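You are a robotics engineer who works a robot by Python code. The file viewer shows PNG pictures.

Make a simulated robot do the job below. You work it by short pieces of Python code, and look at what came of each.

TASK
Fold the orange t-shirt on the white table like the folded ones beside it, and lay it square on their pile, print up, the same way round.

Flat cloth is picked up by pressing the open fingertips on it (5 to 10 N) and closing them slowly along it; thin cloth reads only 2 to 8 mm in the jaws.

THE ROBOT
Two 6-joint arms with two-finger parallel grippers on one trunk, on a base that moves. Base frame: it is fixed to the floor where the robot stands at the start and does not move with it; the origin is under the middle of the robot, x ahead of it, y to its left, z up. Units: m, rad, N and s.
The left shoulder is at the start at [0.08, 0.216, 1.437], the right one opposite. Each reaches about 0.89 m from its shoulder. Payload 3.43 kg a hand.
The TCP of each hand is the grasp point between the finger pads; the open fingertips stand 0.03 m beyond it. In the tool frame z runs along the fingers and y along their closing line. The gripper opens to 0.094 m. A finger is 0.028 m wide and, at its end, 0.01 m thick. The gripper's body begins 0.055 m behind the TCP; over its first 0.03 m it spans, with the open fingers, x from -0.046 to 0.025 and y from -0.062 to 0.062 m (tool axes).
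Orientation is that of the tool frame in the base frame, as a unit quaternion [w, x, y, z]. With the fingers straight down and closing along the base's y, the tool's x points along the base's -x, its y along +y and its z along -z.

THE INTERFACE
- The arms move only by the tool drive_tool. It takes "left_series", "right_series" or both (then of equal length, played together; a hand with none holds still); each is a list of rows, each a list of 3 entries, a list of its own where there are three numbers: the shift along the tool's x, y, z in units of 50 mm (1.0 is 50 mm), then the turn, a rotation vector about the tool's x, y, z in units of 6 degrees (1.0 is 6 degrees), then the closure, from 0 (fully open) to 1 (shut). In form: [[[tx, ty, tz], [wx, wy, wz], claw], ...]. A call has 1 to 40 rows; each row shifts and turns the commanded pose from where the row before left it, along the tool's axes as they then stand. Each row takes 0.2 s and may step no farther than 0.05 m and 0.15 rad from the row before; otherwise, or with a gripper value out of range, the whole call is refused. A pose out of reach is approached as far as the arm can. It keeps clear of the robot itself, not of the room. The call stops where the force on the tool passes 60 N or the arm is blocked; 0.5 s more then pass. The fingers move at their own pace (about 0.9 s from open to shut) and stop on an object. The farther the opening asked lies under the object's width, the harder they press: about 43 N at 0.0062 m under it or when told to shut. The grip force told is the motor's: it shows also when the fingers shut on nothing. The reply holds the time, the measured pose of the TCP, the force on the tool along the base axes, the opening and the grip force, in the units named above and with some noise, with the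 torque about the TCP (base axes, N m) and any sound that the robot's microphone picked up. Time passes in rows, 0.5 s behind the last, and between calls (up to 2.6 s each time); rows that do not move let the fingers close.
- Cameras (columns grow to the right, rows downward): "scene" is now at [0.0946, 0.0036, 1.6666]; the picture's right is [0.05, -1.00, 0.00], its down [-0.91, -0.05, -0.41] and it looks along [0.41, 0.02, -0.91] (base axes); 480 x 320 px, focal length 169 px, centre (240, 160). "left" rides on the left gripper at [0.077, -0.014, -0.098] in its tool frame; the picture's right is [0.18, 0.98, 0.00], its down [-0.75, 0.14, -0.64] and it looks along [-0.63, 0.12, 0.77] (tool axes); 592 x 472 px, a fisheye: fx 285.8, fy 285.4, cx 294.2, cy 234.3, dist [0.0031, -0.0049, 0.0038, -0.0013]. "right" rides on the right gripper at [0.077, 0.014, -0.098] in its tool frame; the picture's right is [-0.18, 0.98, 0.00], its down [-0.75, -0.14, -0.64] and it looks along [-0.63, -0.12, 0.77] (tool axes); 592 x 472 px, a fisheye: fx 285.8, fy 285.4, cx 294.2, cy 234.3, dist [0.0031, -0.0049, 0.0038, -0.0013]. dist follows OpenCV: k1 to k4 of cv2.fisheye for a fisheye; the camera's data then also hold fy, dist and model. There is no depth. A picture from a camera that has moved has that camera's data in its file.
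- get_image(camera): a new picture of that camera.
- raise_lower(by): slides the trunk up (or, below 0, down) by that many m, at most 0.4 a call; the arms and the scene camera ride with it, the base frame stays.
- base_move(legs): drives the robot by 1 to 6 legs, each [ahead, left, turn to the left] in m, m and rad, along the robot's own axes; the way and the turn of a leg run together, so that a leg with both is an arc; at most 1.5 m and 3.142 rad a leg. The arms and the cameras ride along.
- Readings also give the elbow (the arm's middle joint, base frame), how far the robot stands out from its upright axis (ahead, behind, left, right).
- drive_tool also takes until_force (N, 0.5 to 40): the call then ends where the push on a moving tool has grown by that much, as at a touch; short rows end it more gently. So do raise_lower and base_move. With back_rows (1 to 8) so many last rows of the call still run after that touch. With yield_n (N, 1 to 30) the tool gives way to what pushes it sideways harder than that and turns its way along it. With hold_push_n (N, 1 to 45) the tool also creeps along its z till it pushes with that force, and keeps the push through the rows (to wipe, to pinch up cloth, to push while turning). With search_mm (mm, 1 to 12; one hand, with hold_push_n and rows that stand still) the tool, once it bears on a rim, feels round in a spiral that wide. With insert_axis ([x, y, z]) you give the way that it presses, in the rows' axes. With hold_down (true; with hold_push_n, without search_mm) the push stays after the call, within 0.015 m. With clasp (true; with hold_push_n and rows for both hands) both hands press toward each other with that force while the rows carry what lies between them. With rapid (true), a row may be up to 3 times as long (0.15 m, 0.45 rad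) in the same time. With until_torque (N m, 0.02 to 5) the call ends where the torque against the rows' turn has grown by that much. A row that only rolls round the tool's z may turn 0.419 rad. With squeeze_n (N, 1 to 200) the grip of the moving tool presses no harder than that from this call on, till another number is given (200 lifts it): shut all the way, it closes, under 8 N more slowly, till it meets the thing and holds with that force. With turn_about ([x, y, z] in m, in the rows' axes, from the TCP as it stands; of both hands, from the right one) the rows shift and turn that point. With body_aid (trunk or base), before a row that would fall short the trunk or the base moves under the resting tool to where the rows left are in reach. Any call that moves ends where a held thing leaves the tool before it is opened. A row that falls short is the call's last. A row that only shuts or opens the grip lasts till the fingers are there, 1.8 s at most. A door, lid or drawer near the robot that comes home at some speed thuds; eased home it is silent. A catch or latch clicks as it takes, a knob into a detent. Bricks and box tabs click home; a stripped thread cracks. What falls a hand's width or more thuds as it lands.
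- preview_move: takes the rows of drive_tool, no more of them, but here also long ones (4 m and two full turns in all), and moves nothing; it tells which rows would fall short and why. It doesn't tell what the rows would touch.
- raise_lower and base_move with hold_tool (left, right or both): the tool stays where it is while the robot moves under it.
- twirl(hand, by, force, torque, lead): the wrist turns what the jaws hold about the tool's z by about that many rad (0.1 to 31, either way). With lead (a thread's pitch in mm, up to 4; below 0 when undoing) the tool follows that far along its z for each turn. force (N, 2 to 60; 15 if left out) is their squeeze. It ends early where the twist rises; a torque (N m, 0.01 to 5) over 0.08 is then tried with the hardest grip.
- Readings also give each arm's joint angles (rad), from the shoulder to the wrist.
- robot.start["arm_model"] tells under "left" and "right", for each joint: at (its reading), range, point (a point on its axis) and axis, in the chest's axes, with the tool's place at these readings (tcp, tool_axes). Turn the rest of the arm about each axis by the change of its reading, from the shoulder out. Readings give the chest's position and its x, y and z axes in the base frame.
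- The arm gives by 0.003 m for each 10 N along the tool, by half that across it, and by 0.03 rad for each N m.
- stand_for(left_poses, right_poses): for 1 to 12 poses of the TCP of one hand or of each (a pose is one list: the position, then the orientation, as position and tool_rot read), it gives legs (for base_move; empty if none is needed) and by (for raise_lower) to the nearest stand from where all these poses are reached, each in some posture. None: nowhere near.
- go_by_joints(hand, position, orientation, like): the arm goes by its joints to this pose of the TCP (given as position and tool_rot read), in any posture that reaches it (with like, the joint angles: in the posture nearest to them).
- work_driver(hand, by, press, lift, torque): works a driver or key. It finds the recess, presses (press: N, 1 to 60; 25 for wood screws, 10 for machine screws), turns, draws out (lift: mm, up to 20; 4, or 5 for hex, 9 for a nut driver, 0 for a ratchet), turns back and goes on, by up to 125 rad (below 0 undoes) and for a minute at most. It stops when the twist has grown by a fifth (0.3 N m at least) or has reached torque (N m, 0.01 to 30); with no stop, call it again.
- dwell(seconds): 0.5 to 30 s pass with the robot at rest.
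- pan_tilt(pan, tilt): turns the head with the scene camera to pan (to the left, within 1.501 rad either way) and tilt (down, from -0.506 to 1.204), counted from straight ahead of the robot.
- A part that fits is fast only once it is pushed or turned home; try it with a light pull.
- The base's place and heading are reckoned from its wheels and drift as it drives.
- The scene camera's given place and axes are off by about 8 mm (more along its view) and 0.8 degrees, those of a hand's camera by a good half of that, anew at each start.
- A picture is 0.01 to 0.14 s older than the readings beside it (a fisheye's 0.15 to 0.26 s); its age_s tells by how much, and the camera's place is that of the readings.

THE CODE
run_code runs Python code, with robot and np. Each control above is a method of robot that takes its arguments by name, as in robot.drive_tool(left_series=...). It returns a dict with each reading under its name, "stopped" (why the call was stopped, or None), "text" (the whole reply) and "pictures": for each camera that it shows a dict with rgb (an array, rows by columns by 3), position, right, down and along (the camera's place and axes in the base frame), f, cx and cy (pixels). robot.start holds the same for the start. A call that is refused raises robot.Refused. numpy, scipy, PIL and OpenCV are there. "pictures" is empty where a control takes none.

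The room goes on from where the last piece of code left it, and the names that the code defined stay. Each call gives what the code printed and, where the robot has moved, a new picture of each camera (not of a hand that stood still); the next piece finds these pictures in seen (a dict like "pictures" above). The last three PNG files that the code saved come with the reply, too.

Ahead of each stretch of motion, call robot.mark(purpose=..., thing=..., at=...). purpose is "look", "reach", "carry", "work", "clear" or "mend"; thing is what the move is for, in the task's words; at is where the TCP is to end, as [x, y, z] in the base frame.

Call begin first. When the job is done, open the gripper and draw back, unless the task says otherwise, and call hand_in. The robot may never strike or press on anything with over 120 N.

Request:
begin()

```text
The code runs in /workdir/runs/start0.
time: 0.0
left_position: [0.4831, 0.4168, 0.9918]
left_tool_rot: [0.0, 0.0, 1.0, 0.0]
left_ft_force: [0.0, 0.0, 0.0]
left_wrist_torque: [0.0, 0.0, 0.0]
left_opening: 0.0941
left_finger_force: 0.0
left_joint angles: [0.463, 0.307, 0.0, 1.679, 0.0, -1.988, -0.463]
left_elbow: [0.21, 0.28, 1.103]
right_position: [0.6427, -0.0732, 1.064]
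right_tool_rot: [0.0, -0.001, 1.0, 0.0]
right_ft_force: [0.0, 0.0, 0.0]
right_wrist_torque: [0.0, 0.0, 0.0]
right_opening: 0.0941
right_finger_force: 0.0
right_joint angles: [-0.248, 0.733, 0.0, 1.197, 0.0, -1.93, 0.246]
right_elbow: [0.342, -0.149, 1.192]
trunk travel left (down, up): [-0.768, 0.072]
robot x, y, heading: [-0.0042, -0.0018, 0.001]
stands out: [0.69, 0.33, 0.48, 0.3]
chest position: [0.0004, 0.0001, 1.4368]
chest axes: [[1.0, 0.0, -0.0003], [0.0, 1.0, -0.0001], [0.0003, 0.0001, 1.0]]
head pan, tilt: [0.054, 1.145]
at 0 s; pictures: scene, right, left
```

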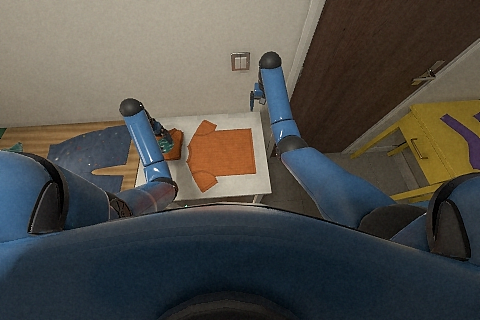

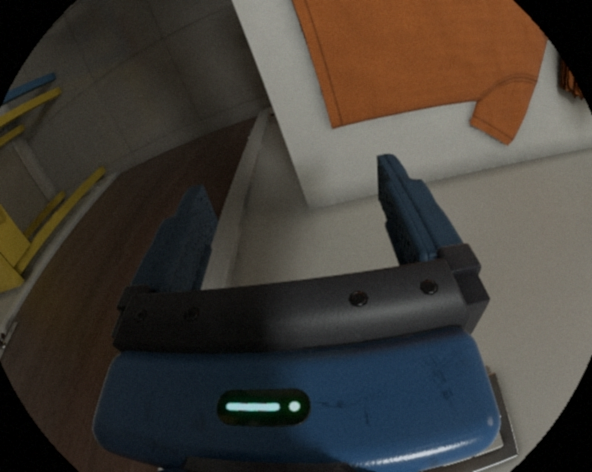

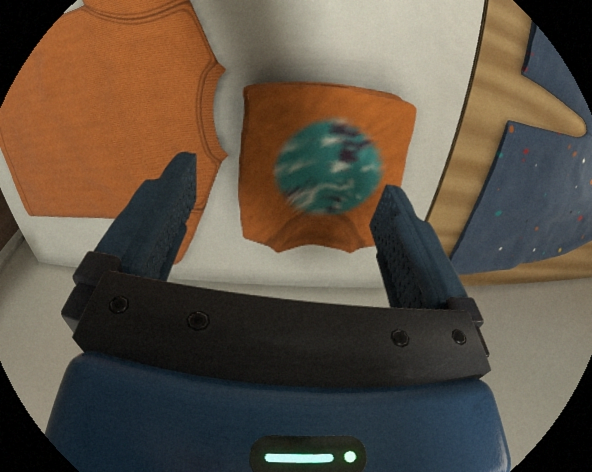

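```python
import numpy as np, cv2
from PIL import Image
print(robot.start.keys())
for k,p in robot.start['pictures'].items():
    print(k,{a:(b if a!='rgb' else b.shape) for a,b in p.items()})
S0=robot.start['pictures']
im=Image.fromarray(S0['scene']['rgb'])
im.crop((120,80,300,230)).resize((1260,1050),Image.BICUBIC).save('a.png')
Image.fromarray(S0['left']['rgb']).resize((1184,944),Image.BICUBIC).save('b.png')
Image.fromarray(S0['right']['rgb']).resize((1184,944),Image.BICUBIC).save('c.png')
print(robot.start['arm_model'])
```

```text
dict_keys(['stopped', 'text', 'time', 'left_position', 'left_tool_rot', 'left_ft_force', 'left_wrist_torque', 'left_opening', 'left_finger_force', 'left_joint angles', 'left_elbow', 'right_position', 'right_tool_rot', 'right_ft_force', 'right_wrist_torque', 'right_opening', 'right_finger_force', 'right_joint angles', 'right_elbow', 'trunk travel left (down, up)', 'robot x, y, heading', 'stands out', 'chest position', 'chest axes', 'head pan, tilt', 'pictures', 'arm_model'])
scene {'position': array([0.0946, 0.0036, 1.6666]), 'right': array([ 5.370e-02, -9.986e-01,  1.000e-04]), 'down': array([-0.9097, -0.0489, -0.4124]), 'along': array([ 0.4118,  0.0221, -0.911 ]), 'f': 169.4, 'cx': 240.0, 'cy': 160.0, 'age_s': 0.035, 'rgb': (320, 480, 3)}
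right {'position': array([ 0.5656, -0.0591,  1.1618]), 'right': array([ 1.815e-01,  9.834e-01, -2.000e-04]), 'down': array([ 0.7535, -0.1389,  0.6426]), 'along': array([ 0.6319, -0.1168, -0.7662]), 'f': 285.8, 'cx': 294.2, 'cy': 234.3, 'fy': 285.4, 'dist': array([ 0.0031, -0.0049,  0.0038, -0.0013]), 'model': 'fisheye', 'age_s': 0.188, 'rgb': (472, 592, 3)}
left {'position': array([0.4072, 0.4022, 1.09  ]), 'right': array([-1.853e-01,  9.826e-01,  4.000e-04]), 'down': array([0.7535, 0.1419, 0.642 ]), 'along': array([ 0.6308,  0.1193, -0.7668]), 'f': 285.8, 'cx': 294.2, 'cy': 234.3, 'fy': 285.4, 'dist': array([ 0.0031, -0.0049,  0.0038, -0.0013]), 'model': 'fisheye', 'age_s': 0.239, 'rgb': (472, 592, 3)}
{'left': {'at': [0.46286, 0.30718, 0.0, 1.67953, -0.00035, -1.98706, -0.46321], 'range': [[-1.8675, 1.8675], [-1.15192, 2.16421], [0.0, 0.0], [0.03491, 2.56563], [-2.86234, 2.86234], [-2.00713, 2.00713], [-3.00197, 3.00197]], 'point': [[0.0796, 0.2155, 0.1021], [0.0796, 0.2155, 0.0002], [0.1091, 0.2302, -0.1034], [0.2093, 0.2802, -0.334], [0.3059, 0.3284, -0.3268], [0.4826, 0.4166, -0.2394], [0.4826, 0.4166, -0.3094]], 'axis': [[-0.0003, -0.0001, 1.0], [0.4465, -0.8948, 0.0001], [0.0, 0.0, 0.0], [0.4465, -0.8948, 0.0001], [-0.8184, -0.4084, -0.4043], [0.4466, -0.8947, -0.0003], [0.0002, -0.0002, 1.0]], 'slides': [False, False, False, False, False, False, False], 'tcp': [0.4826, 0.4167, -0.4444], 'tool_axes': [[-1.0, 0.0002, 0.0002], [0.0002, 1.0, 0.0002], [-0.0002, 0.0002, -1.0]]}, 'right': {'at': [-0.24801, 0.73234, 0.0, 1.19817, -0.00035, -1.93051, 0.24662], 'range': [[-1.8675, 1.8675], [-1.15192, 2.16421], [0.0, 0.0], [0.03491, 2.56563], [-2.86234, 2.86234], [-2.00713, 2.00713], [-3.00197, 3.00197]], 'point': [[0.0796, -0.2157, 0.1021], [0.0796, -0.2157, 0.0002], [0.1501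, -0.1979, -0.0806], [0.3413, -0.1495, -0.2445], [0.4461, -0.1229, -0.2433], [0.642, -0.0733, -0.1672], [0.6421, -0.0733, -0.2372]], 'axis': [[0.0003, 0.0001, -1.0], [0.2455, -0.9694, 0.0], [0.0, 0.0, 0.0], [0.2455, -0.9694, 0.0], [0.9072, 0.2297, 0.3523], [0.2454, -0.9694, 0.0003], [0.0004, -0.0002, -1.0]], 'slides': [False, False, False, False, False, False, False], 'tcp': [0.6421, -0.0733, -0.3722], 'tool_axes': [[-1.0, -0.0012, -0.0004], [-0.0012, 1.0, -0.0002], [0.0004, -0.0002, -1.0]]}}
at 0 s; pictures: a.png, b.png, c.png
```

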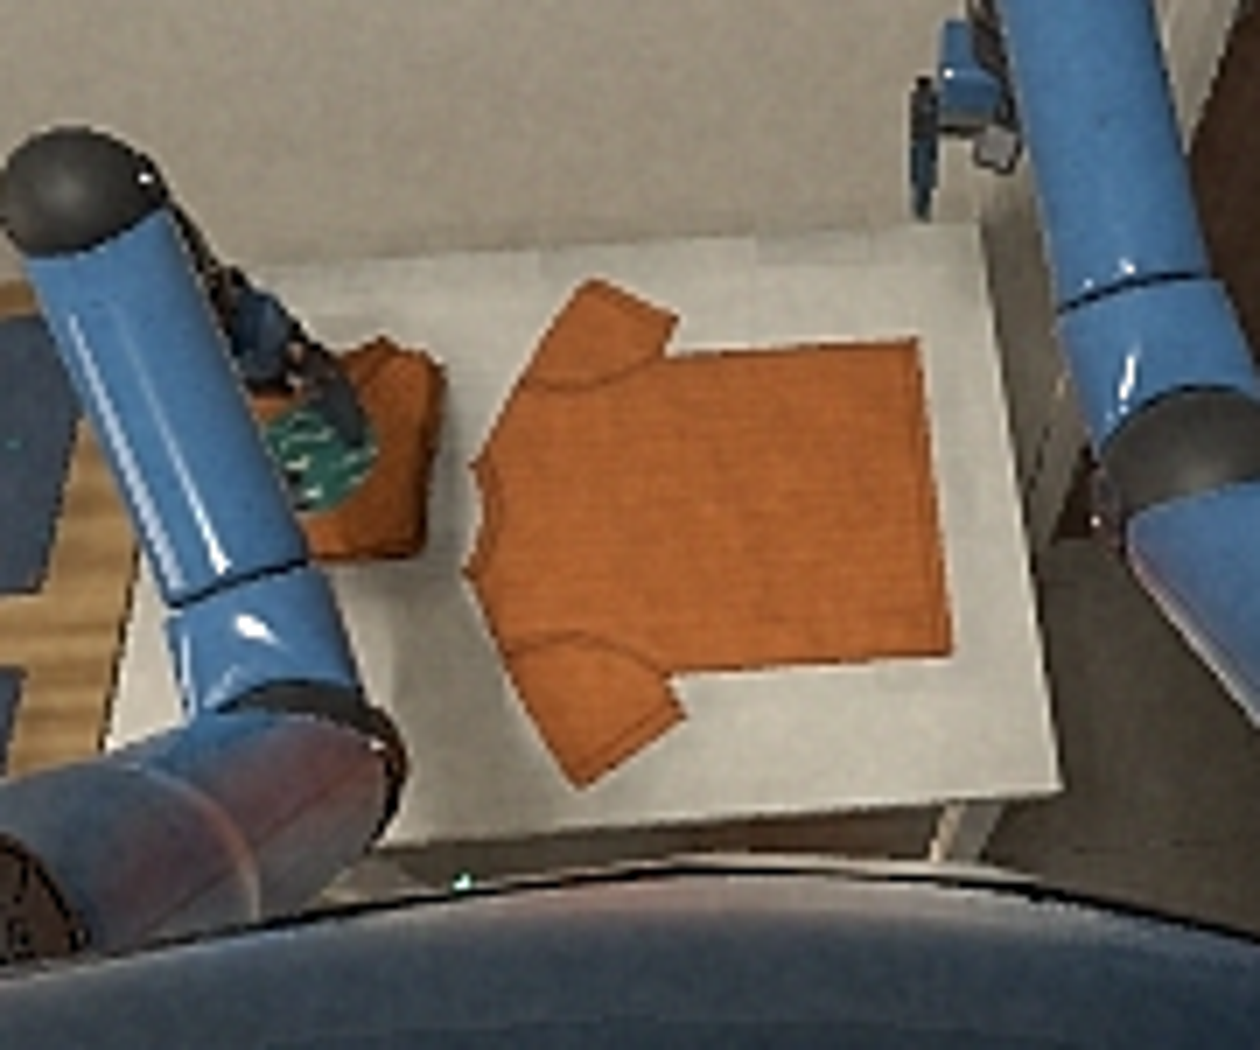

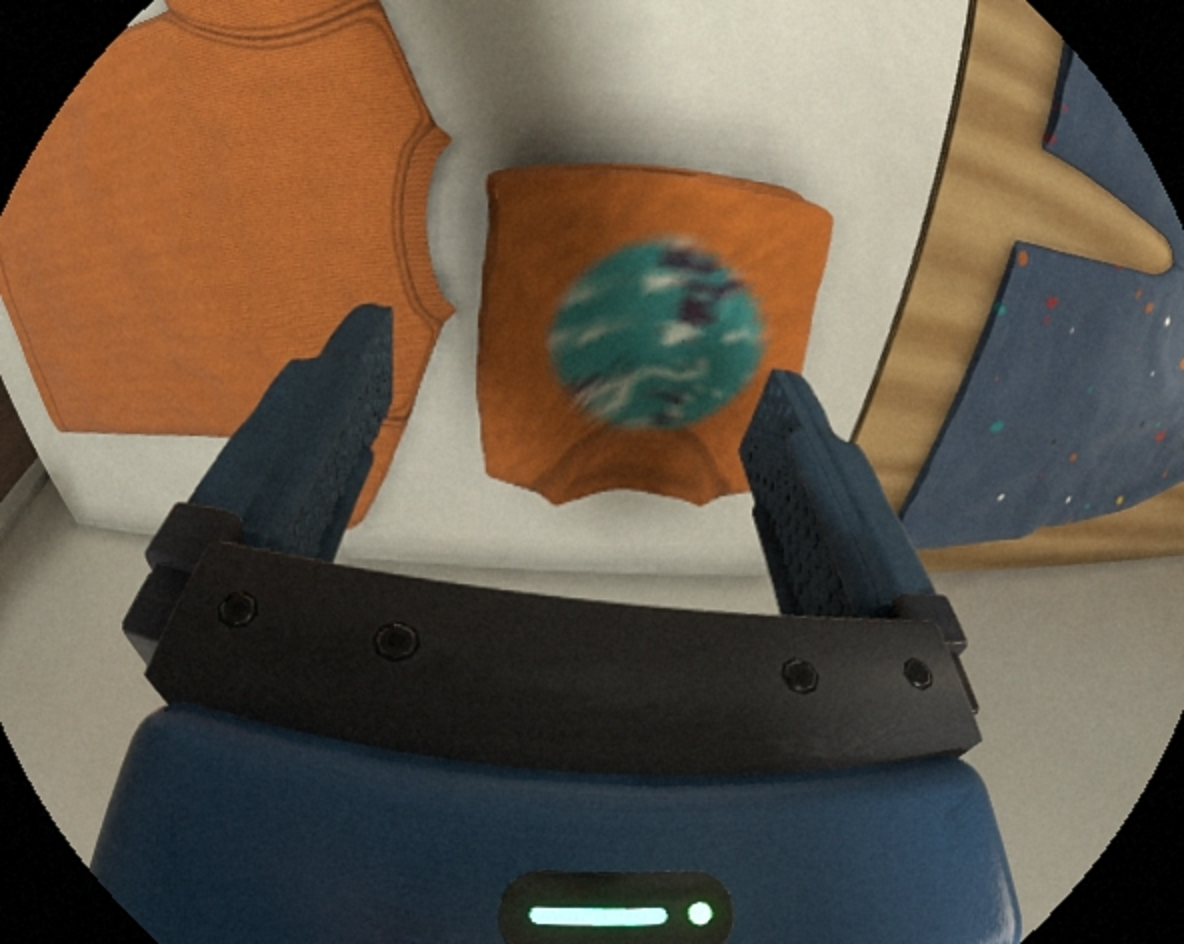

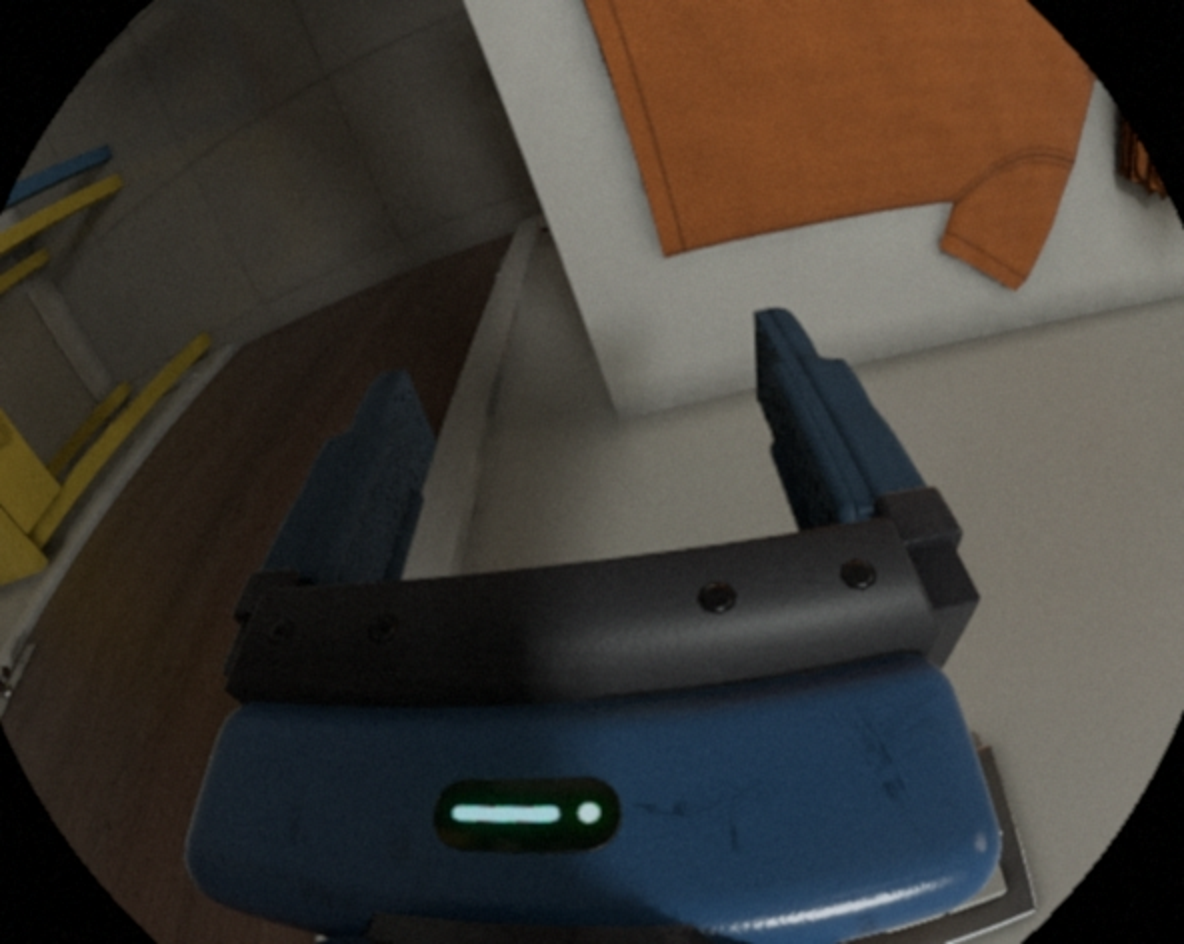

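```python
def ray(p,u,v):
    if p.get('model')=='fisheye':
        K=np.array([[p['f'],0,p['cx']],[0,p['fy'],p['cy']],[0,0,1.]])
        xd=(u-p['cx'])/p['f']; yd=(v-p['cy'])/p['fy']; rd=np.hypot(xd,yd); th=rd
        k=p['dist']
        for _ in range(10): th=rd/(1+k[0]*th**2+k[1]*th**4+k[2]*th**6+k[3]*th**8)
        s=np.sin(th)/max(rd,1e-9); d=np.array([xd*s,yd*s,np.cos(th)])
    else:
        d=np.array([(u-p['cx'])/p['f'],(v-p['cy'])/p['f'],1.])
    w=d[0]*np.array(p['right'])+d[1]*np.array(p['down'])+d[2]*np.array(p['along'])
    return np.array(p['position']),w/np.linalg.norm(w)
def proj(p,P):
    P=np.asarray(P,float); d=P-np.array(p['position'])
    x=d@np.array(p['right']);y=d@np.array(p['down']);z=d@np.array(p['along'])
    if p.get('model')=='fisheye':
        r=np.hypot(x,y); th=np.arctan2(r,z); k=p['dist']
        td=th*(1+k[0]*th**2+k[1]*th**4+k[2]*th**6+k[3]*th**8); s=td/np.maximum(r,1e-9)
        return np.stack([p['cx']+p['f']*x*s,p['cy']+p['fy']*y*s],-1)
    return np.stack([p['cx']+p['f']*x/z,p['cy']+p['f']*y/z],-1)
def onz(p,u,v,z):
    o,d=ray(p,u,v); return o+d*(z-o[2])/d[2]
def tri(rs):
    A=np.zeros((3,3));b=np.zeros(3)
    for o,d in rs:
        M=np.eye(3)-np.outer(d,d);A+=M;b+=M@o
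    P=np.linalg.solve(A,b)
    return P.round(4),[round(float(np.linalg.norm(np.cross(P-o,d))),4) for o,d in rs]
sc=lambda u,v:ray(S0['scene'],120+u/7-.5,80+v/7-.5)
L=lambda u,v:ray(S0['left'],u/2-.5,v/2-.5)
R=lambda u,v:ray(S0['right'],u/2-.5,v/2-.5)
print('hem far',tri([sc(917,339),R(667,256),L(62,431)]),tri([R(667,256),L(62,431)]))
print('sleeve far tip',tri([sc(593,279),R(1017,290),L(355,526)]),tri([R(1017,290),L(355,526)]))
print('sleeve far inner',tri([sc(680,317),R(941,247)]))
print('armpit far',tri([sc(666,357),R(953,202)]))
print('neck far',tri([sc(471,464),L(455,311)]))
print('neck near',tri([sc(464,573),L(451,139)]))
print('table far right',tri([sc(978,224),R(620,417),L(78,523)]),tri([R(620,417),L(78,523)]))
print('pile neck R',tri([sc(383,337),L(556,505)]))
print('pile near R',tri([sc(422,548),L(489,175)]))
print('pile far R',tri([sc(443,366),L(487,472)]))
```

```text
hem far (array([ 0.7   , -0.0292,  0.7937]), [0.0084, 0.0044, 0.0044]) (array([ 0.6975, -0.0301,  0.7895]), [0.0004, 0.0004])
sleeve far tip (array([0.7564, 0.2707, 0.7843]), [0.0087, 0.0064, 0.0031]) (array([0.7523, 0.2726, 0.7822]), [0.002, 0.002])
sleeve far inner (array([0.7081, 0.1771, 0.8034]), [0.0068, 0.0068])
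armpit far (array([0.6732, 0.1875, 0.7964]), [0.0043, 0.0043])
neck far (array([0.5644, 0.3475, 0.7783]), [0.007, 0.007])
neck near (array([0.4598, 0.3349, 0.7861]), [0.008, 0.008])
table far right (array([ 0.8335, -0.0816,  0.7887]), [0.0092, 0.0079, 0.0017]) (array([ 0.8295, -0.0813,  0.7862]), [0.0033, 0.0033])
pile neck R (array([0.6685, 0.4298, 0.8171]), [0.0023, 0.0023])
pile near R (array([0.4705, 0.3619, 0.8117]), [0.0061, 0.0061])
pile far R (array([0.6536, 0.3802, 0.8056]), [0.0016, 0.0016])
at 0 s; pictures: none, as the robot has not moved
```

```python
ZT=0.786
def ortho(p,z=None,xr=(0.15,0.9),yr=(-0.2,0.75),res=0.0008,grid=True,step=0.05):
    z=ZT if z is None else z
    xs=np.arange(xr[1],xr[0],-res); ys=np.arange(yr[1],yr[0],-res)
    X,Y=np.meshgrid(xs,ys,indexing='ij')
    uv=proj(p,np.stack([X,Y,np.full_like(X,z)],-1)).astype(np.float32)
    im=cv2.remap(np.ascontiguousarray(p['rgb']),uv[...,0],uv[...,1],cv2.INTER_CUBIC)
    if grid:
        ov=im.copy()
        for x in np.arange(np.ceil(xr[0]/step)*step,xr[1],step):
            r=int(round((xr[1]-x)/res)); cv2.line(ov,(0,r),(im.shape[1],r),(0,255,255),1)
        for y in np.arange(np.ceil(yr[0]/step)*step,yr[1],step):
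            c=int(round((yr[1]-y)/res)); cv2.line(ov,(c,0),(c,im.shape[0]),(0,255,255),1)
        im=cv2.addWeighted(ov,.3,im,.7,0)
        for x in np.arange(np.ceil(xr[0]/step)*step,xr[1],step):
            r=int(round((xr[1]-x)/res)); cv2.putText(im,'%.2f'%x,(2,r-2),0,.45,(255,255,0),1)
        for y in np.arange(np.ceil(yr[0]/step)*step,yr[1],step):
            c=int(round((yr[1]-y)/res)); cv2.putText(im,'%.2f'%y,(c-15,12),0,.45,(255,255,0),1)
    return im
def sv(n,im): Image.fromarray(im).save(n)
sv('a.png',ortho(S0['scene']));sv('b.png',ortho(S0['left']));sv('c.png',ortho(S0['right']))
```

```text
at 0 s; pictures: a.png, b.png, c.png
```

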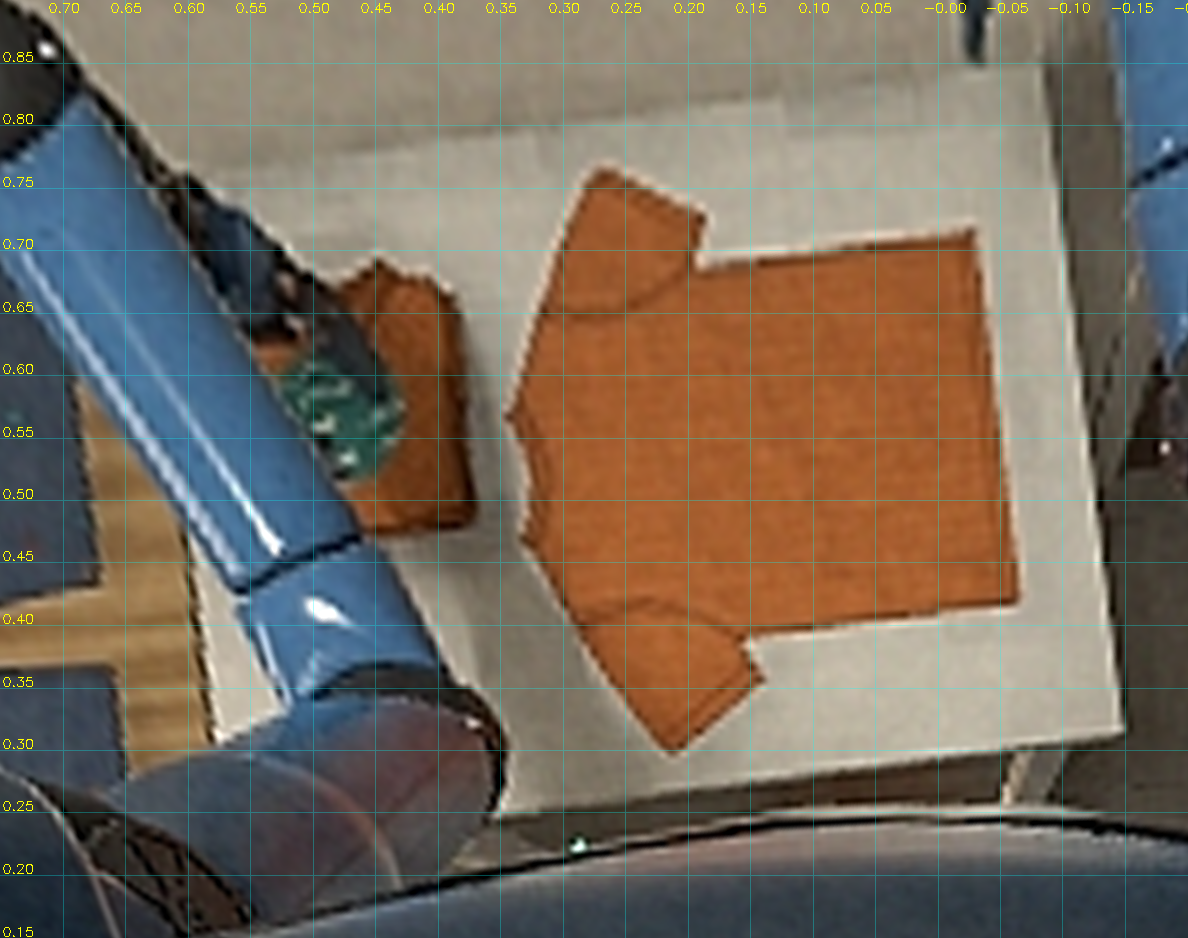

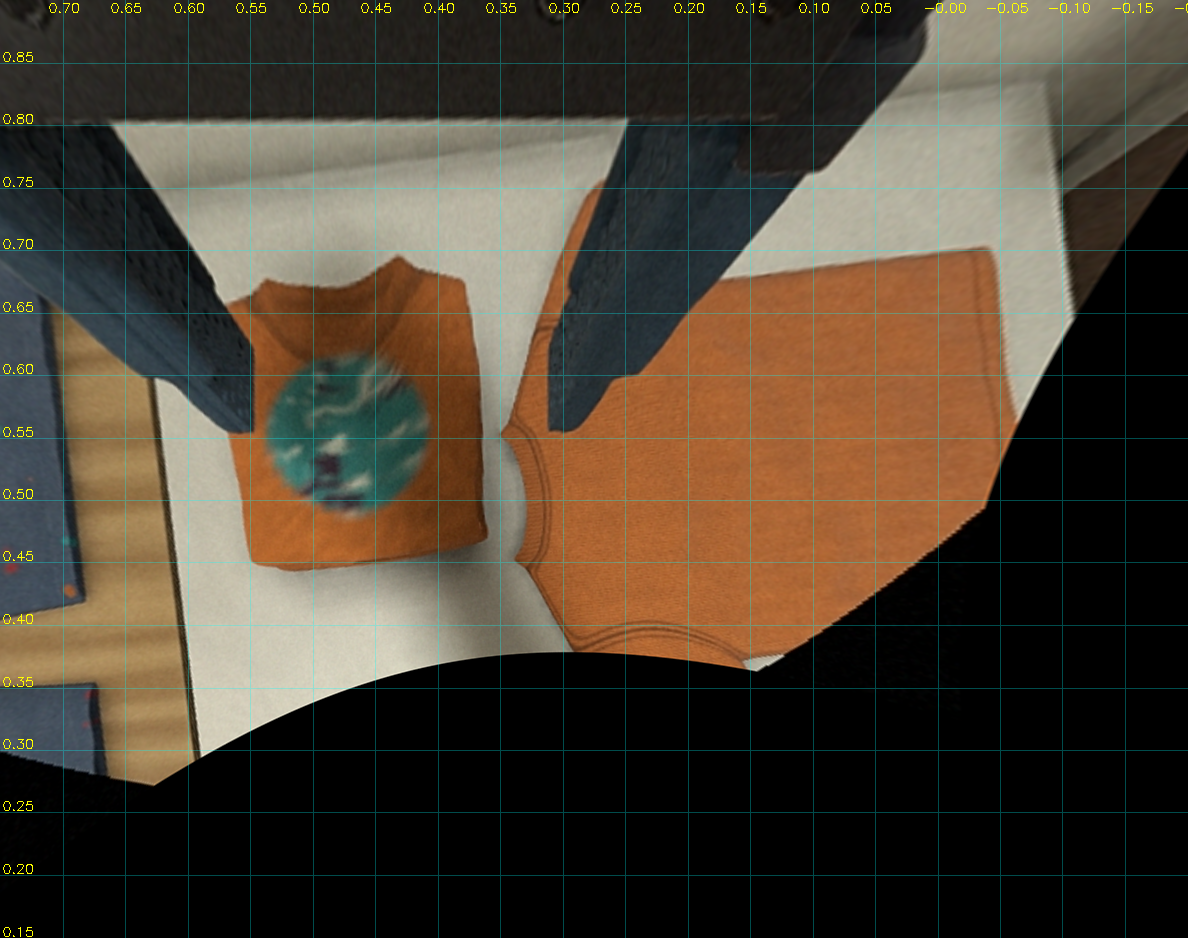

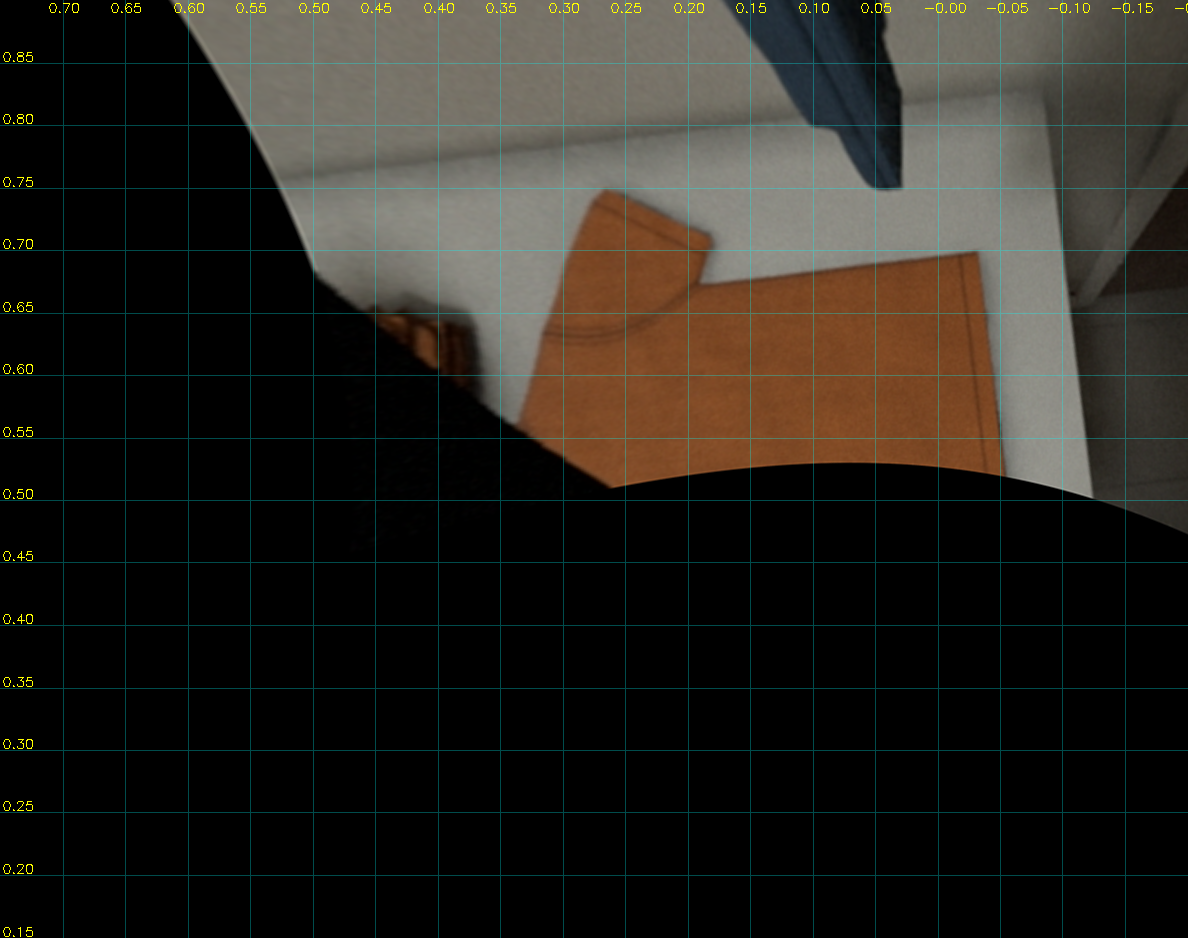

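```python
def grab(cam,n=4):
    ps=[]
    for i in range(n):
        r=robot.get_image(camera=cam); ps.append(r['pictures'][cam])
    p=dict(ps[-1]); p['rgb']=np.mean([q['rgb'].astype(float) for q in ps],0).round().astype(np.uint8)
    return p
A0={c:grab(c,5) for c in ('scene','left','right')}
def gain(im,g=1.4): return np.clip(im.astype(float)*g,0,255).astype(np.uint8)
sv('a.png',gain(ortho(A0['left'],z=0.812,xr=(0.42,0.72),yr=(0.3,0.62),res=0.0003,step=0.02),1.3))
im=Image.fromarray(gain(A0['right']['rgb'],2.0)).crop((520,20,592,130)).resize((720,1100),Image.BICUBIC); im.save('b.png')
im=Image.fromarray(gain(A0['left']['rgb'],1.4)).crop((200,60,440,280)).resize((1200,1100),Image.BICUBIC); im.save('c.png')
```

```text
at 0 s; pictures: a.png, b.png, c.png
```

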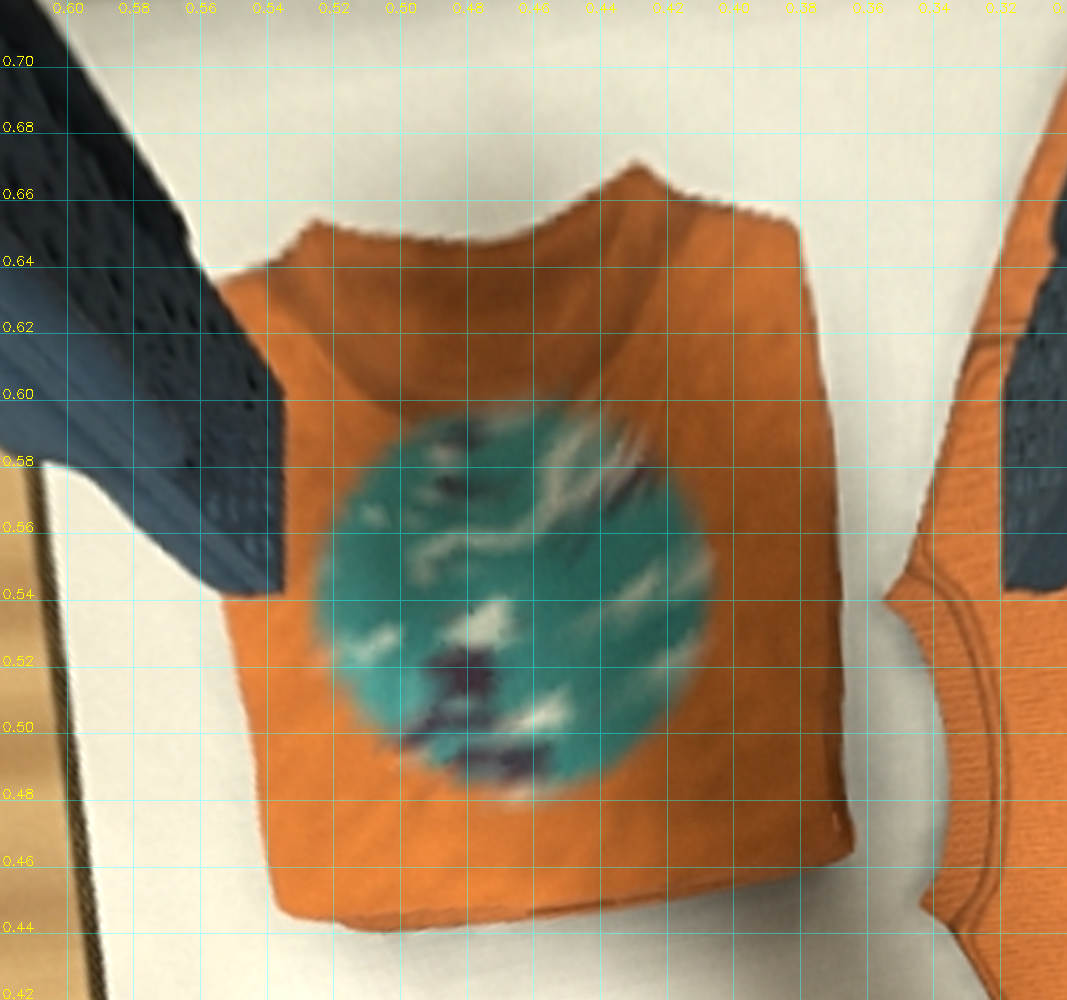

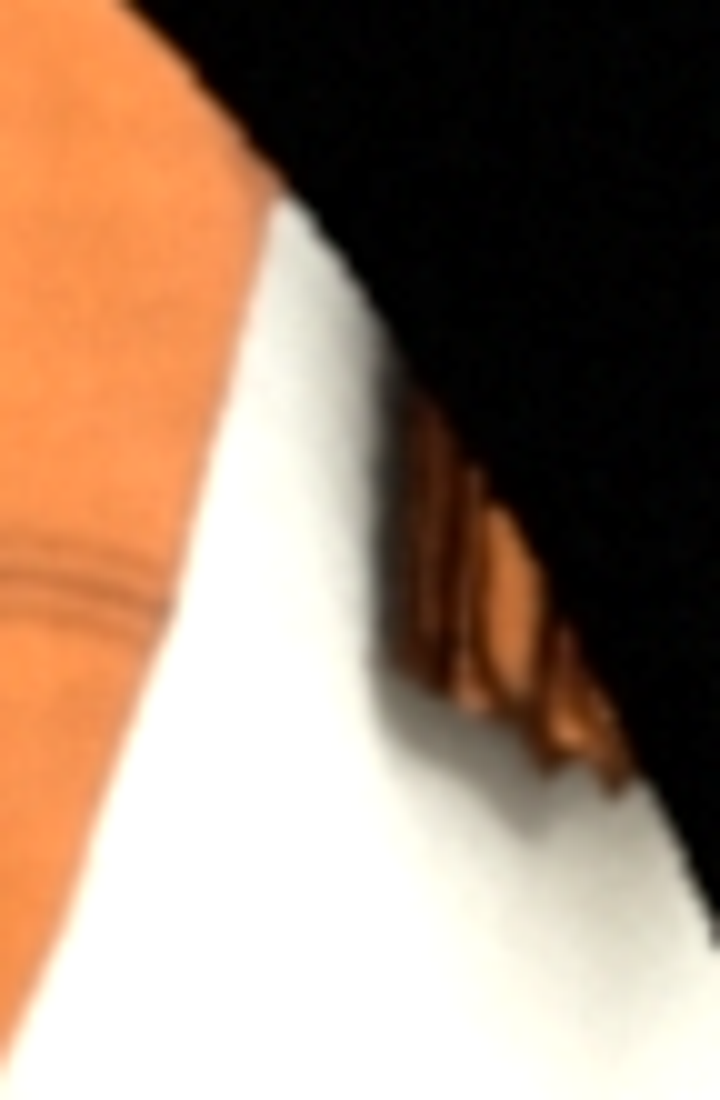

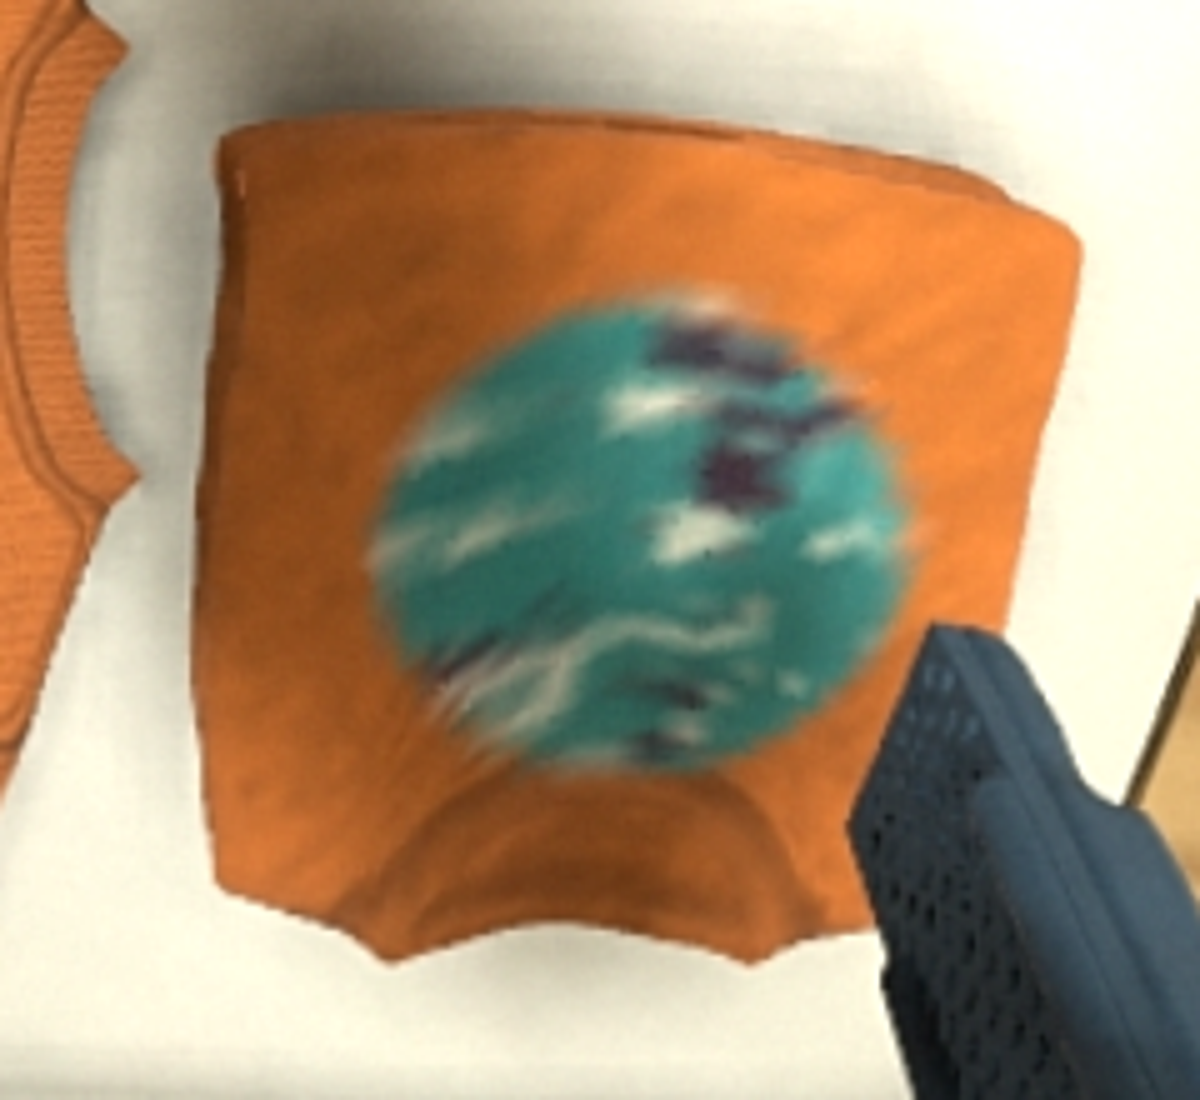

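```python
from scipy.spatial.transform import Rotation as Rot, Slerp
from scipy.optimize import least_squares
AM=robot.start['arm_model']
def fk(h,q):
    m=AM[h]; Rm=np.eye(3); t=np.zeros(3); pts=[]
    for i in range(7):
        a=np.array(m['axis'][i]); p=np.array(m['point'][i]); pts.append(Rm@p+t)
        if np.linalg.norm(a)<.5: continue
        r=Rot.from_rotvec(a/np.linalg.norm(a)*(q[i]-m['at'][i])).as_matrix()
        t=Rm@(p-r@p)+t; Rm=Rm@r
    return Rm@np.array(m['tcp'])+t, Rm@np.array(m['tool_axes']).T, pts
IDX=[0,1,3,4,5,6]
def ik(h,P,Rt,chest=(0,0,1.437),yaw=0,q0=None):
    Rc=Rot.from_euler('z',yaw).as_matrix()
    Pc=Rc.T@(np.array(P)-np.array(chest)); Rtc=Rc.T@Rt
    m=AM[h]; lo=np.array([m['range'][i][0] for i in IDX]); hi=np.array([m['range'][i][1] for i in IDX])
    q0=np.array(m['at'] if q0 is None else q0)
    def f(x):
        q=np.zeros(7); q[IDX]=x; p,r,_=fk(h,q)
        return np.r_[p-Pc,0.2*Rot.from_matrix(r@Rtc.T).as_rotvec()]
    s=least_squares(f,np.clip(q0[IDX],lo+1e-3,hi-1e-3),bounds=(lo,hi))
    q=np.zeros(7); q[IDX]=s.x; pts=[Rc@p+np.array(chest) for p in fk(h,q)[2]]
    return q,float(np.linalg.norm(s.fun)),pts
# shirt outline from the three cameras
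for nm,c,(u,v) in [('hemfar',R,(667,256)),('armfar',R,(953,202)),('slvin',R,(941,247)),('slvtip',R,(1017,290)),('shseam',R,(1074,160)),('neckfar',L,(455,311)),('necknear',L,(451,139)),('hemfarL',L,(62,431)),('armnearL',L,(165,10)),('shseamnearL',L,(380,3))]:
    o,d=c(u,v); print(nm,(o+d*(0.788-o[2])/d[2]).round(4))
SC={'hemfar':(917,339),'armfar':(666,357),'slvinfar':(680,317),'slvtipfar':(593,279),'neckfar':(471,464),'necknear':(464,573),'slvtipnear':(581,790),'slvinnear':(687,716),'armnear':(669,675),'hemnear':(953,654)}
SCP={}
for k,(u,v) in SC.items():
    o,d=sc(u,v); SCP[k]=(o+d*(0.788-o[2])/d[2]); print('scene',k,SCP[k].round(4))
```

```text
hemfar [ 0.6976 -0.0301  0.788 ]
armfar [0.6723 0.1893 0.788 ]
slvin [0.7081 0.1811 0.788 ]
slvtip [0.7475 0.2657 0.788 ]
shseam [0.6318 0.3133 0.788 ]
neckfar [0.552  0.3504 0.788 ]
necknear [0.4523 0.339  0.788 ]
hemfarL [ 0.6995 -0.0323  0.788 ]
armnearL [0.3713 0.1555 0.788 ]
shseamnearL [0.3805 0.2926 0.788 ]
scene hemfar [ 0.7142 -0.0286  0.788 ]
scene armfar [0.6832 0.1921 0.788 ]
scene slvinfar [0.7264 0.1845 0.788 ]
scene slvtipfar [0.764  0.2684 0.788 ]
scene neckfar [0.567  0.3443 0.788 ]
scene necknear [0.4668 0.3316 0.788 ]
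scene slvtipnear [0.2953 0.2112 0.788 ]
scene slvinnear [0.3568 0.1381 0.788 ]
scene armnear [0.3891 0.1557 0.788 ]
scene hemnear [ 0.4184 -0.0652  0.788 ]
at 0 s; pictures: none, as the robot has not moved
```

```python
O=np.array([0.550,-0.049,0.]); TH=np.radians(6.9)
V=np.array([np.cos(TH),np.sin(TH),0]); U=np.array([-np.sin(TH),np.cos(TH),0]); Z=np.array([0,0,1.])
def W(u,v,z): return O+u*U+v*V+z*Z
def UV(P): d=np.asarray(P)-O; return np.array([d@U,d@V,P[2]])
def q2R(q): return Rot.from_quat([q[1],q[2],q[3],q[0]]).as_matrix()
def R2q(Rm): x,y,z,w=Rot.from_matrix(Rm).as_quat(); return [w,x,y,z]
def ori(xdir,lean=None,deg=0):
    x=np.array(xdir,float); x/=np.linalg.norm(x); z=-Z; Rm=np.stack([x,np.cross(z,x),z],1)
    if lean is not None and deg:
        l=np.array(lean,float); ax=np.cross(Z,l/np.linalg.norm(l))
        Rm=Rot.from_rotvec(ax*np.radians(deg)).as_matrix()@Rm
    return Rm
ST=dict(robot.start)
def pose(h): return np.array(ST[h+'_position']),q2R(ST[h+'_tool_rot'])
def clo(op): return float(np.clip(1-op/0.094,0,1))
def torows(p,Rm,seq):
    rows=[]
    for P,Rn,op in seq:
        rows.append([(Rm.T@(P-p)/0.05).tolist(),(Rot.from_matrix(Rm.T@Rn).as_rotvec()/np.radians(6)).tolist(),clo(op)]); p,Rm=P,Rn
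    return rows
from scipy.interpolate import PchipInterpolator, CubicSpline
from scipy.spatial.transform import RotationSpline
def smooth(way,n,ts=None,ease=0.6):
    # way: list of (P,R,opening), first is the start
    ts=np.linspace(0,1,len(way)) if ts is None else np.array(ts,float)/ts[-1]
    s=np.arange(1,n+1)/n; s=(1-ease)*s+ease*(0.5-0.5*np.cos(np.pi*s)); s=np.clip(s,0,1)
    P=PchipInterpolator(ts,np.array([w[0] for w in way]))(s)
    Rs=Slerp(ts,Rot.from_matrix(np.array([w[1] for w in way])))(s).as_matrix()
    op=np.interp(s,ts,[w[2] for w in way])
    return list(zip(P,Rs,op))
def show(r):
    print('t',r['time'],'stopped',r['stopped'])
    for h in('left','right'):
        p=np.array(r[h+'_position']); Rm=q2R(r[h+'_tool_rot'])
        print(h,p.round(4),'tip uvz',UV(p+0.03*Rm[:,2]).round(4),'F',r[h+'_ft_force'],'op',r[h+'_opening'],'grip',r[h+'_finger_force'],'q',r[h+'_joint angles'],'elb',r[h+'_elbow'])
    print('chest',r['chest position'],r['robot x, y, heading'])
def drive(l=None,r=None,verbose=False,**kw):
    a={}
    if l is not None: a['left_series']=torows(*pose('left'),l)
    if r is not None: a['right_series']=torows(*pose('right'),r)
    res=robot.drive_tool(**a,**kw); ST.update(res); show(res)
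    if verbose: print(res['text'])
    return res
def prev(l=None,r=None):
    a={}
    if l is not None: a['left_series']=torows(*pose('left'),l)
    if r is not None: a['right_series']=torows(*pose('right'),r)
    res=robot.preview_move(**a); print(res['text']); return res
def tip(P,Rm,op): return (np.asarray(P)-0.03*Rm[:,2],Rm,op)
RL=ori(U); RR=ori(-U)
l=[tip(W(.27,-.2,ZT+.05),RL,.045),tip(W(.27,-.2,ZT),RL,.045),tip(W(.27,-.09,ZT+.09),ori(U,V,10),0),tip(W(.27,0.0,ZT+.01),ori(U,V,35),0),tip(W(.27,0.04,ZT+.04),ori(U,V,35),.02)]
r=[tip(W(.018,-.127,ZT+.05),RR,.035),tip(W(.018,-.127,ZT),RR,.035),tip(W(.018,-.09,ZT+.03),ori(-U,V,10),0),tip(W(.018,-.065,ZT+.01),ori(-U,V,40),0),tip(W(.018,-.02,ZT+.04),ori(-U,V,40),.02)]
prev(l,r)
for h,s in(('left',l),('right',r)):
    for P,Rm,_ in s:
        q,e,pts=ik(h,P,Rm); print(h,q.round(2),round(e,4),pts[3].round(2),pts[5].round(2))
```

```text
left hand would fall short: row 4, 5 (row 4: the arm is stretched; short by 0.027 m and 0.087 rad; no clear posture reaches the last pose from here; it does with the base 0.212 m ahead and 0.212 to the left; with body_aid the robot looks for a place from which the rows are in reach)
right hand would fall short: row 4, 5 (row 4: the arm is stretched; short by 0.02 m and 0.227 rad; no clear posture reaches the last pose from here; it does with the base 0.424 m ahead and 0.424 to the left; with body_aid the robot looks for a place from which the rows are in reach)
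left [-0.09 -0.32  0.    1.97  0.   -1.65 -1.36] 0.0 [0.   0.22 1.08] [0.32 0.2  1.07]
left [-0.09 -0.31  0.    1.81  0.   -1.5  -1.36] 0.0 [0.01 0.22 1.08] [0.32 0.2  1.02]
left [-0.01  0.09  0.    1.68  0.02 -1.95 -1.44] 0.0 [0.15 0.22 1.08] [0.47 0.21 1.11]
left [ 0.03  0.8   0.    0.22  0.05 -1.52 -1.5 ] 0.0301 [0.37 0.23 1.21] [0.62 0.23 1.01]
left [ 0.04  0.87  0.    0.22  0.05 -1.55 -1.5 ] 0.0401 [0.38 0.23 1.23] [0.64 0.24 1.05]
right [-0.46  0.07  0.    1.59  0.   -1.66 -1.23] 0.0 [ 0.14 -0.19  1.08] [ 0.42 -0.05  1.07]
right [-0.46  0.08  0.    1.42  0.   -1.5  -1.23] 0.0 [ 0.14 -0.19  1.08] [ 0.42 -0.05  1.02]
right [-0.4   0.29  0.    1.22  0.05 -1.69 -1.29] 0.0 [ 0.21 -0.16  1.1 ] [ 0.5  -0.04  1.05]
right [-0.34  0.8   0.    0.22  0.14 -1.55 -1.38] 0.0436 [ 0.35 -0.12  1.21] [ 0.59 -0.04  1.01]
right [-0.32  0.87  0.    0.22  0.13 -1.57 -1.39] 0.056 [ 0.36 -0.12  1.23] [ 0.61 -0.04  1.05]
at 0 s; pictures: scene
```

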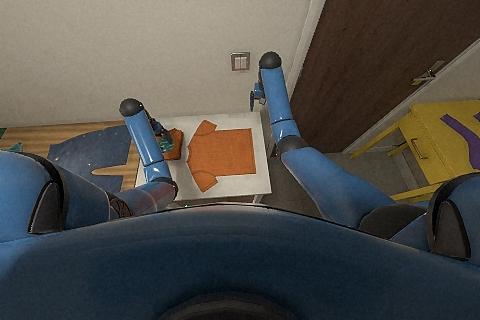

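```python
for hgt in (1.40,1.37,1.34,1.31,1.28):
  for lean in (25,30,35,40):
    l=[tip(W(.27,-.2,ZT+.05),RL,.045),tip(W(.27,-.2,ZT),RL,.045),tip(W(.27,-.09,ZT+.09),RL,0),tip(W(.27,0.0,ZT+.01),ori(U,V,lean),0),tip(W(.27,0.035,ZT+.03),ori(U,V,lean),.02)]
    r=[tip(W(.018,-.127,ZT+.05),RR,.035),tip(W(.018,-.127,ZT),RR,.035),tip(W(.018,-.09,ZT+.03),ori(-U,V,10),0),tip(W(.018,-.065,ZT+.01),ori(-U,V,lean),0),tip(W(.018,-.02,ZT+.025),ori(-U,V,lean),.02)]
    print(hgt,lean,[[round(ik(h,P,Rm,(0,0,hgt))[1],3) for P,Rm,_ in s] for h,s in(('left',l),('right',r))])
for hgt in (1.28,1.24,1.2,1.16):
    l=[tip(W(.27,.2,ZT+.05),RL,.045),tip(W(.27,.2,ZT),RL,.045),tip(W(.27,.09,ZT+.09),ori(U,-V,20),0),tip(W(.27,0.0,ZT+.01),ori(U,-V,45),0),tip(W(.27,-0.035,ZT+.03),ori(U,-V,45),.02)]
    r=[tip(W(.018,.127,ZT+.05),RR,.035),tip(W(.018,.127,ZT),RR,.035),tip(W(.018,.09,ZT+.03),ori(-U,-V,20),0),tip(W(.018,.065,ZT+.01),ori(-U,-V,45),0),tip(W(.018,.02,ZT+.025),ori(-U,-V,45),.02)]
    print(hgt,[[(round(ik(h,P,Rm,(0,0,hgt))[1],3),round(float(ik(h,P,Rm,(0,0,hgt))[2][3][2]),2)) for P,Rm,_ in s] for h,s in(('left',l),('right',r))])
```

```text
1.4 25 [[0.0, 0.0, 0.0, 0.0, 0.0], [0.0, 0.0, 0.0, 0.0, 0.005]]
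1.4 30 [[0.0, 0.0, 0.0, 0.0, 0.012], [0.0, 0.0, 0.0, 0.0, 0.019]]
1.4 35 [[0.0, 0.0, 0.0, 0.014, 0.027], [0.0, 0.0, 0.0, 0.014, 0.033]]
1.4 40 [[0.0, 0.0, 0.0, 0.029, 0.041], [0.0, 0.0, 0.0, 0.028, 0.048]]
1.37 25 [[0.0, 0.0, 0.001, 0.0, 0.0], [0.0, 0.0, 0.0, 0.0, 0.0]]
1.37 30 [[0.0, 0.0, 0.001, 0.0, 0.001], [0.0, 0.0, 0.0, 0.0, 0.008]]
1.37 35 [[0.0, 0.0, 0.001, 0.003, 0.016], [0.0, 0.0, 0.0, 0.002, 0.022]]
1.37 40 [[0.0, 0.0, 0.001, 0.017, 0.03], [0.0, 0.0, 0.0, 0.016, 0.036]]
1.34 25 [[0.0, 0.0, 0.018, 0.0, 0.0], [0.0, 0.0, 0.0, 0.0, 0.0]]
1.34 30 [[0.0, 0.0, 0.018, 0.0, 0.0], [0.0, 0.0, 0.0, 0.0, 0.0]]
1.34 35 [[0.0, 0.0, 0.018, 0.0, 0.005], [0.0, 0.0, 0.0, 0.0, 0.012]]
1.34 40 [[0.0, 0.0, 0.018, 0.005, 0.02], [0.0, 0.0, 0.0, 0.005, 0.026]]
1.31 25 [[0.01, 0.0, 0.034, 0.02, 0.012], [0.009, 0.0, 0.016, 0.018, 0.0]]
1.31 30 [[0.01, 0.0, 0.034, 0.019, 0.007], [0.009, 0.0, 0.016, 0.017, 0.0]]
1.31 35 [[0.01, 0.0, 0.034, 0.012, 0.0], [0.009, 0.0, 0.016, 0.011, 0.002]]
1.31 40 [[0.01, 0.0, 0.034, 0.001, 0.01], [0.009, 0.0, 0.016, 0.001, 0.016]]
1.28 25 [[0.025, 0.0, 0.05, 0.043, 0.031], [0.026, 0.0, 0.034, 0.04, 0.02]]
1.28 30 [[0.025, 0.0, 0.05, 0.038, 0.023], [0.026, 0.0, 0.034, 0.037, 0.013]]
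1.28 35 [[0.025, 0.0, 0.05, 0.027, 0.011], [0.026, 0.0, 0.034, 0.027, 0.003]]
1.28 40 [[0.025, 0.0, 0.05, 0.015, 0.001], [0.026, 0.0, 0.034, 0.015, 0.007]]
1.28 [[(0.0, 1.1), (0.003, 1.14), (0.0, 0.95), (0.0, 0.92), (0.0, 0.92)], [(0.0, 1.08), (0.0, 1.1), (0.0, 0.97), (0.0, 0.93), (0.0, 0.92)]]
1.24 [[(0.0, 1.06), (0.0, 1.07), (0.0, 0.92), (0.0, 0.88), (0.0, 0.88)], [(0.0, 1.05), (0.0, 1.05), (0.0, 0.94), (0.0, 0.89), (0.0, 0.88)]]
1.2 [[(0.0, 1.03), (0.0, 1.02), (0.003, 0.89), (0.0, 0.84), (0.0, 0.84)], [(0.0, 1.01), (0.0, 1.01), (0.0, 0.91), (0.0, 0.85), (0.0, 0.84)]]
1.16 [[(0.0, 1.0), (0.0, 0.98), (0.022, 0.86), (0.0, 0.8), (0.0, 0.8)], [(0.0, 0.98), (0.0, 0.97), (0.0, 0.88), (0.0, 0.82), (0.0, 0.81)]]
at 0 s; pictures: none, as the robot has not moved
```

```python
robot.mark(purpose="reach",thing="orange t-shirt: near sleeve and near hem corner",at=W(.27,-.2,ZT+.075).round(3).tolist())
res=robot.raise_lower(by=-0.075); ST.update(res); show(res)
pl,Rl=pose('left'); pr,Rr=pose('right')
el=tip(W(.27,-.2,ZT+.045),RL,.045); er=tip(W(.018,-.127,ZT+.045),RR,.036)
def mid(a,b,f,dz=0):
    Rm=Slerp([0,1],Rot.from_matrix([a[1],b[1]]))(f).as_matrix()
    return (a[0]+(b[0]-a[0])*f+dz*Z,Rm,a[2]+(b[2]-a[2])*f)
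sl=(pl,Rl,.094); sr=(pr,Rr,.094)
l=smooth([sl,mid(sl,el,.5,.0),el],16,ease=.5); r=smooth([sr,er],16,ease=.5)
prev(l,r)
```

```text
t 1.5 stopped None
left [0.4836 0.4169 0.9171] tip uvz [ 0.4705 -0.01    0.8871] F [-1.0, 1.0, 0.3] op 0.0941 grip 0.0 q [0.463, 0.309, 0.0, 1.679, 0.0, -1.988, -0.463] elb [0.21, 0.281, 1.028]
right [ 0.6428 -0.0734  0.9894] tip uvz [-0.0354  0.0892  0.9594] F [-1.2, -1.8, 2.1] op 0.0941 grip 0.1 q [-0.248, 0.733, 0.0, 1.199, 0.0, -1.932, 0.246] elb [0.342, -0.149, 1.117]
chest [0.0005, 0.0001, 1.3617] [-0.0042, -0.0018, 0.001]
every row is in reach
at 1 s; pictures: scene, right, left
```

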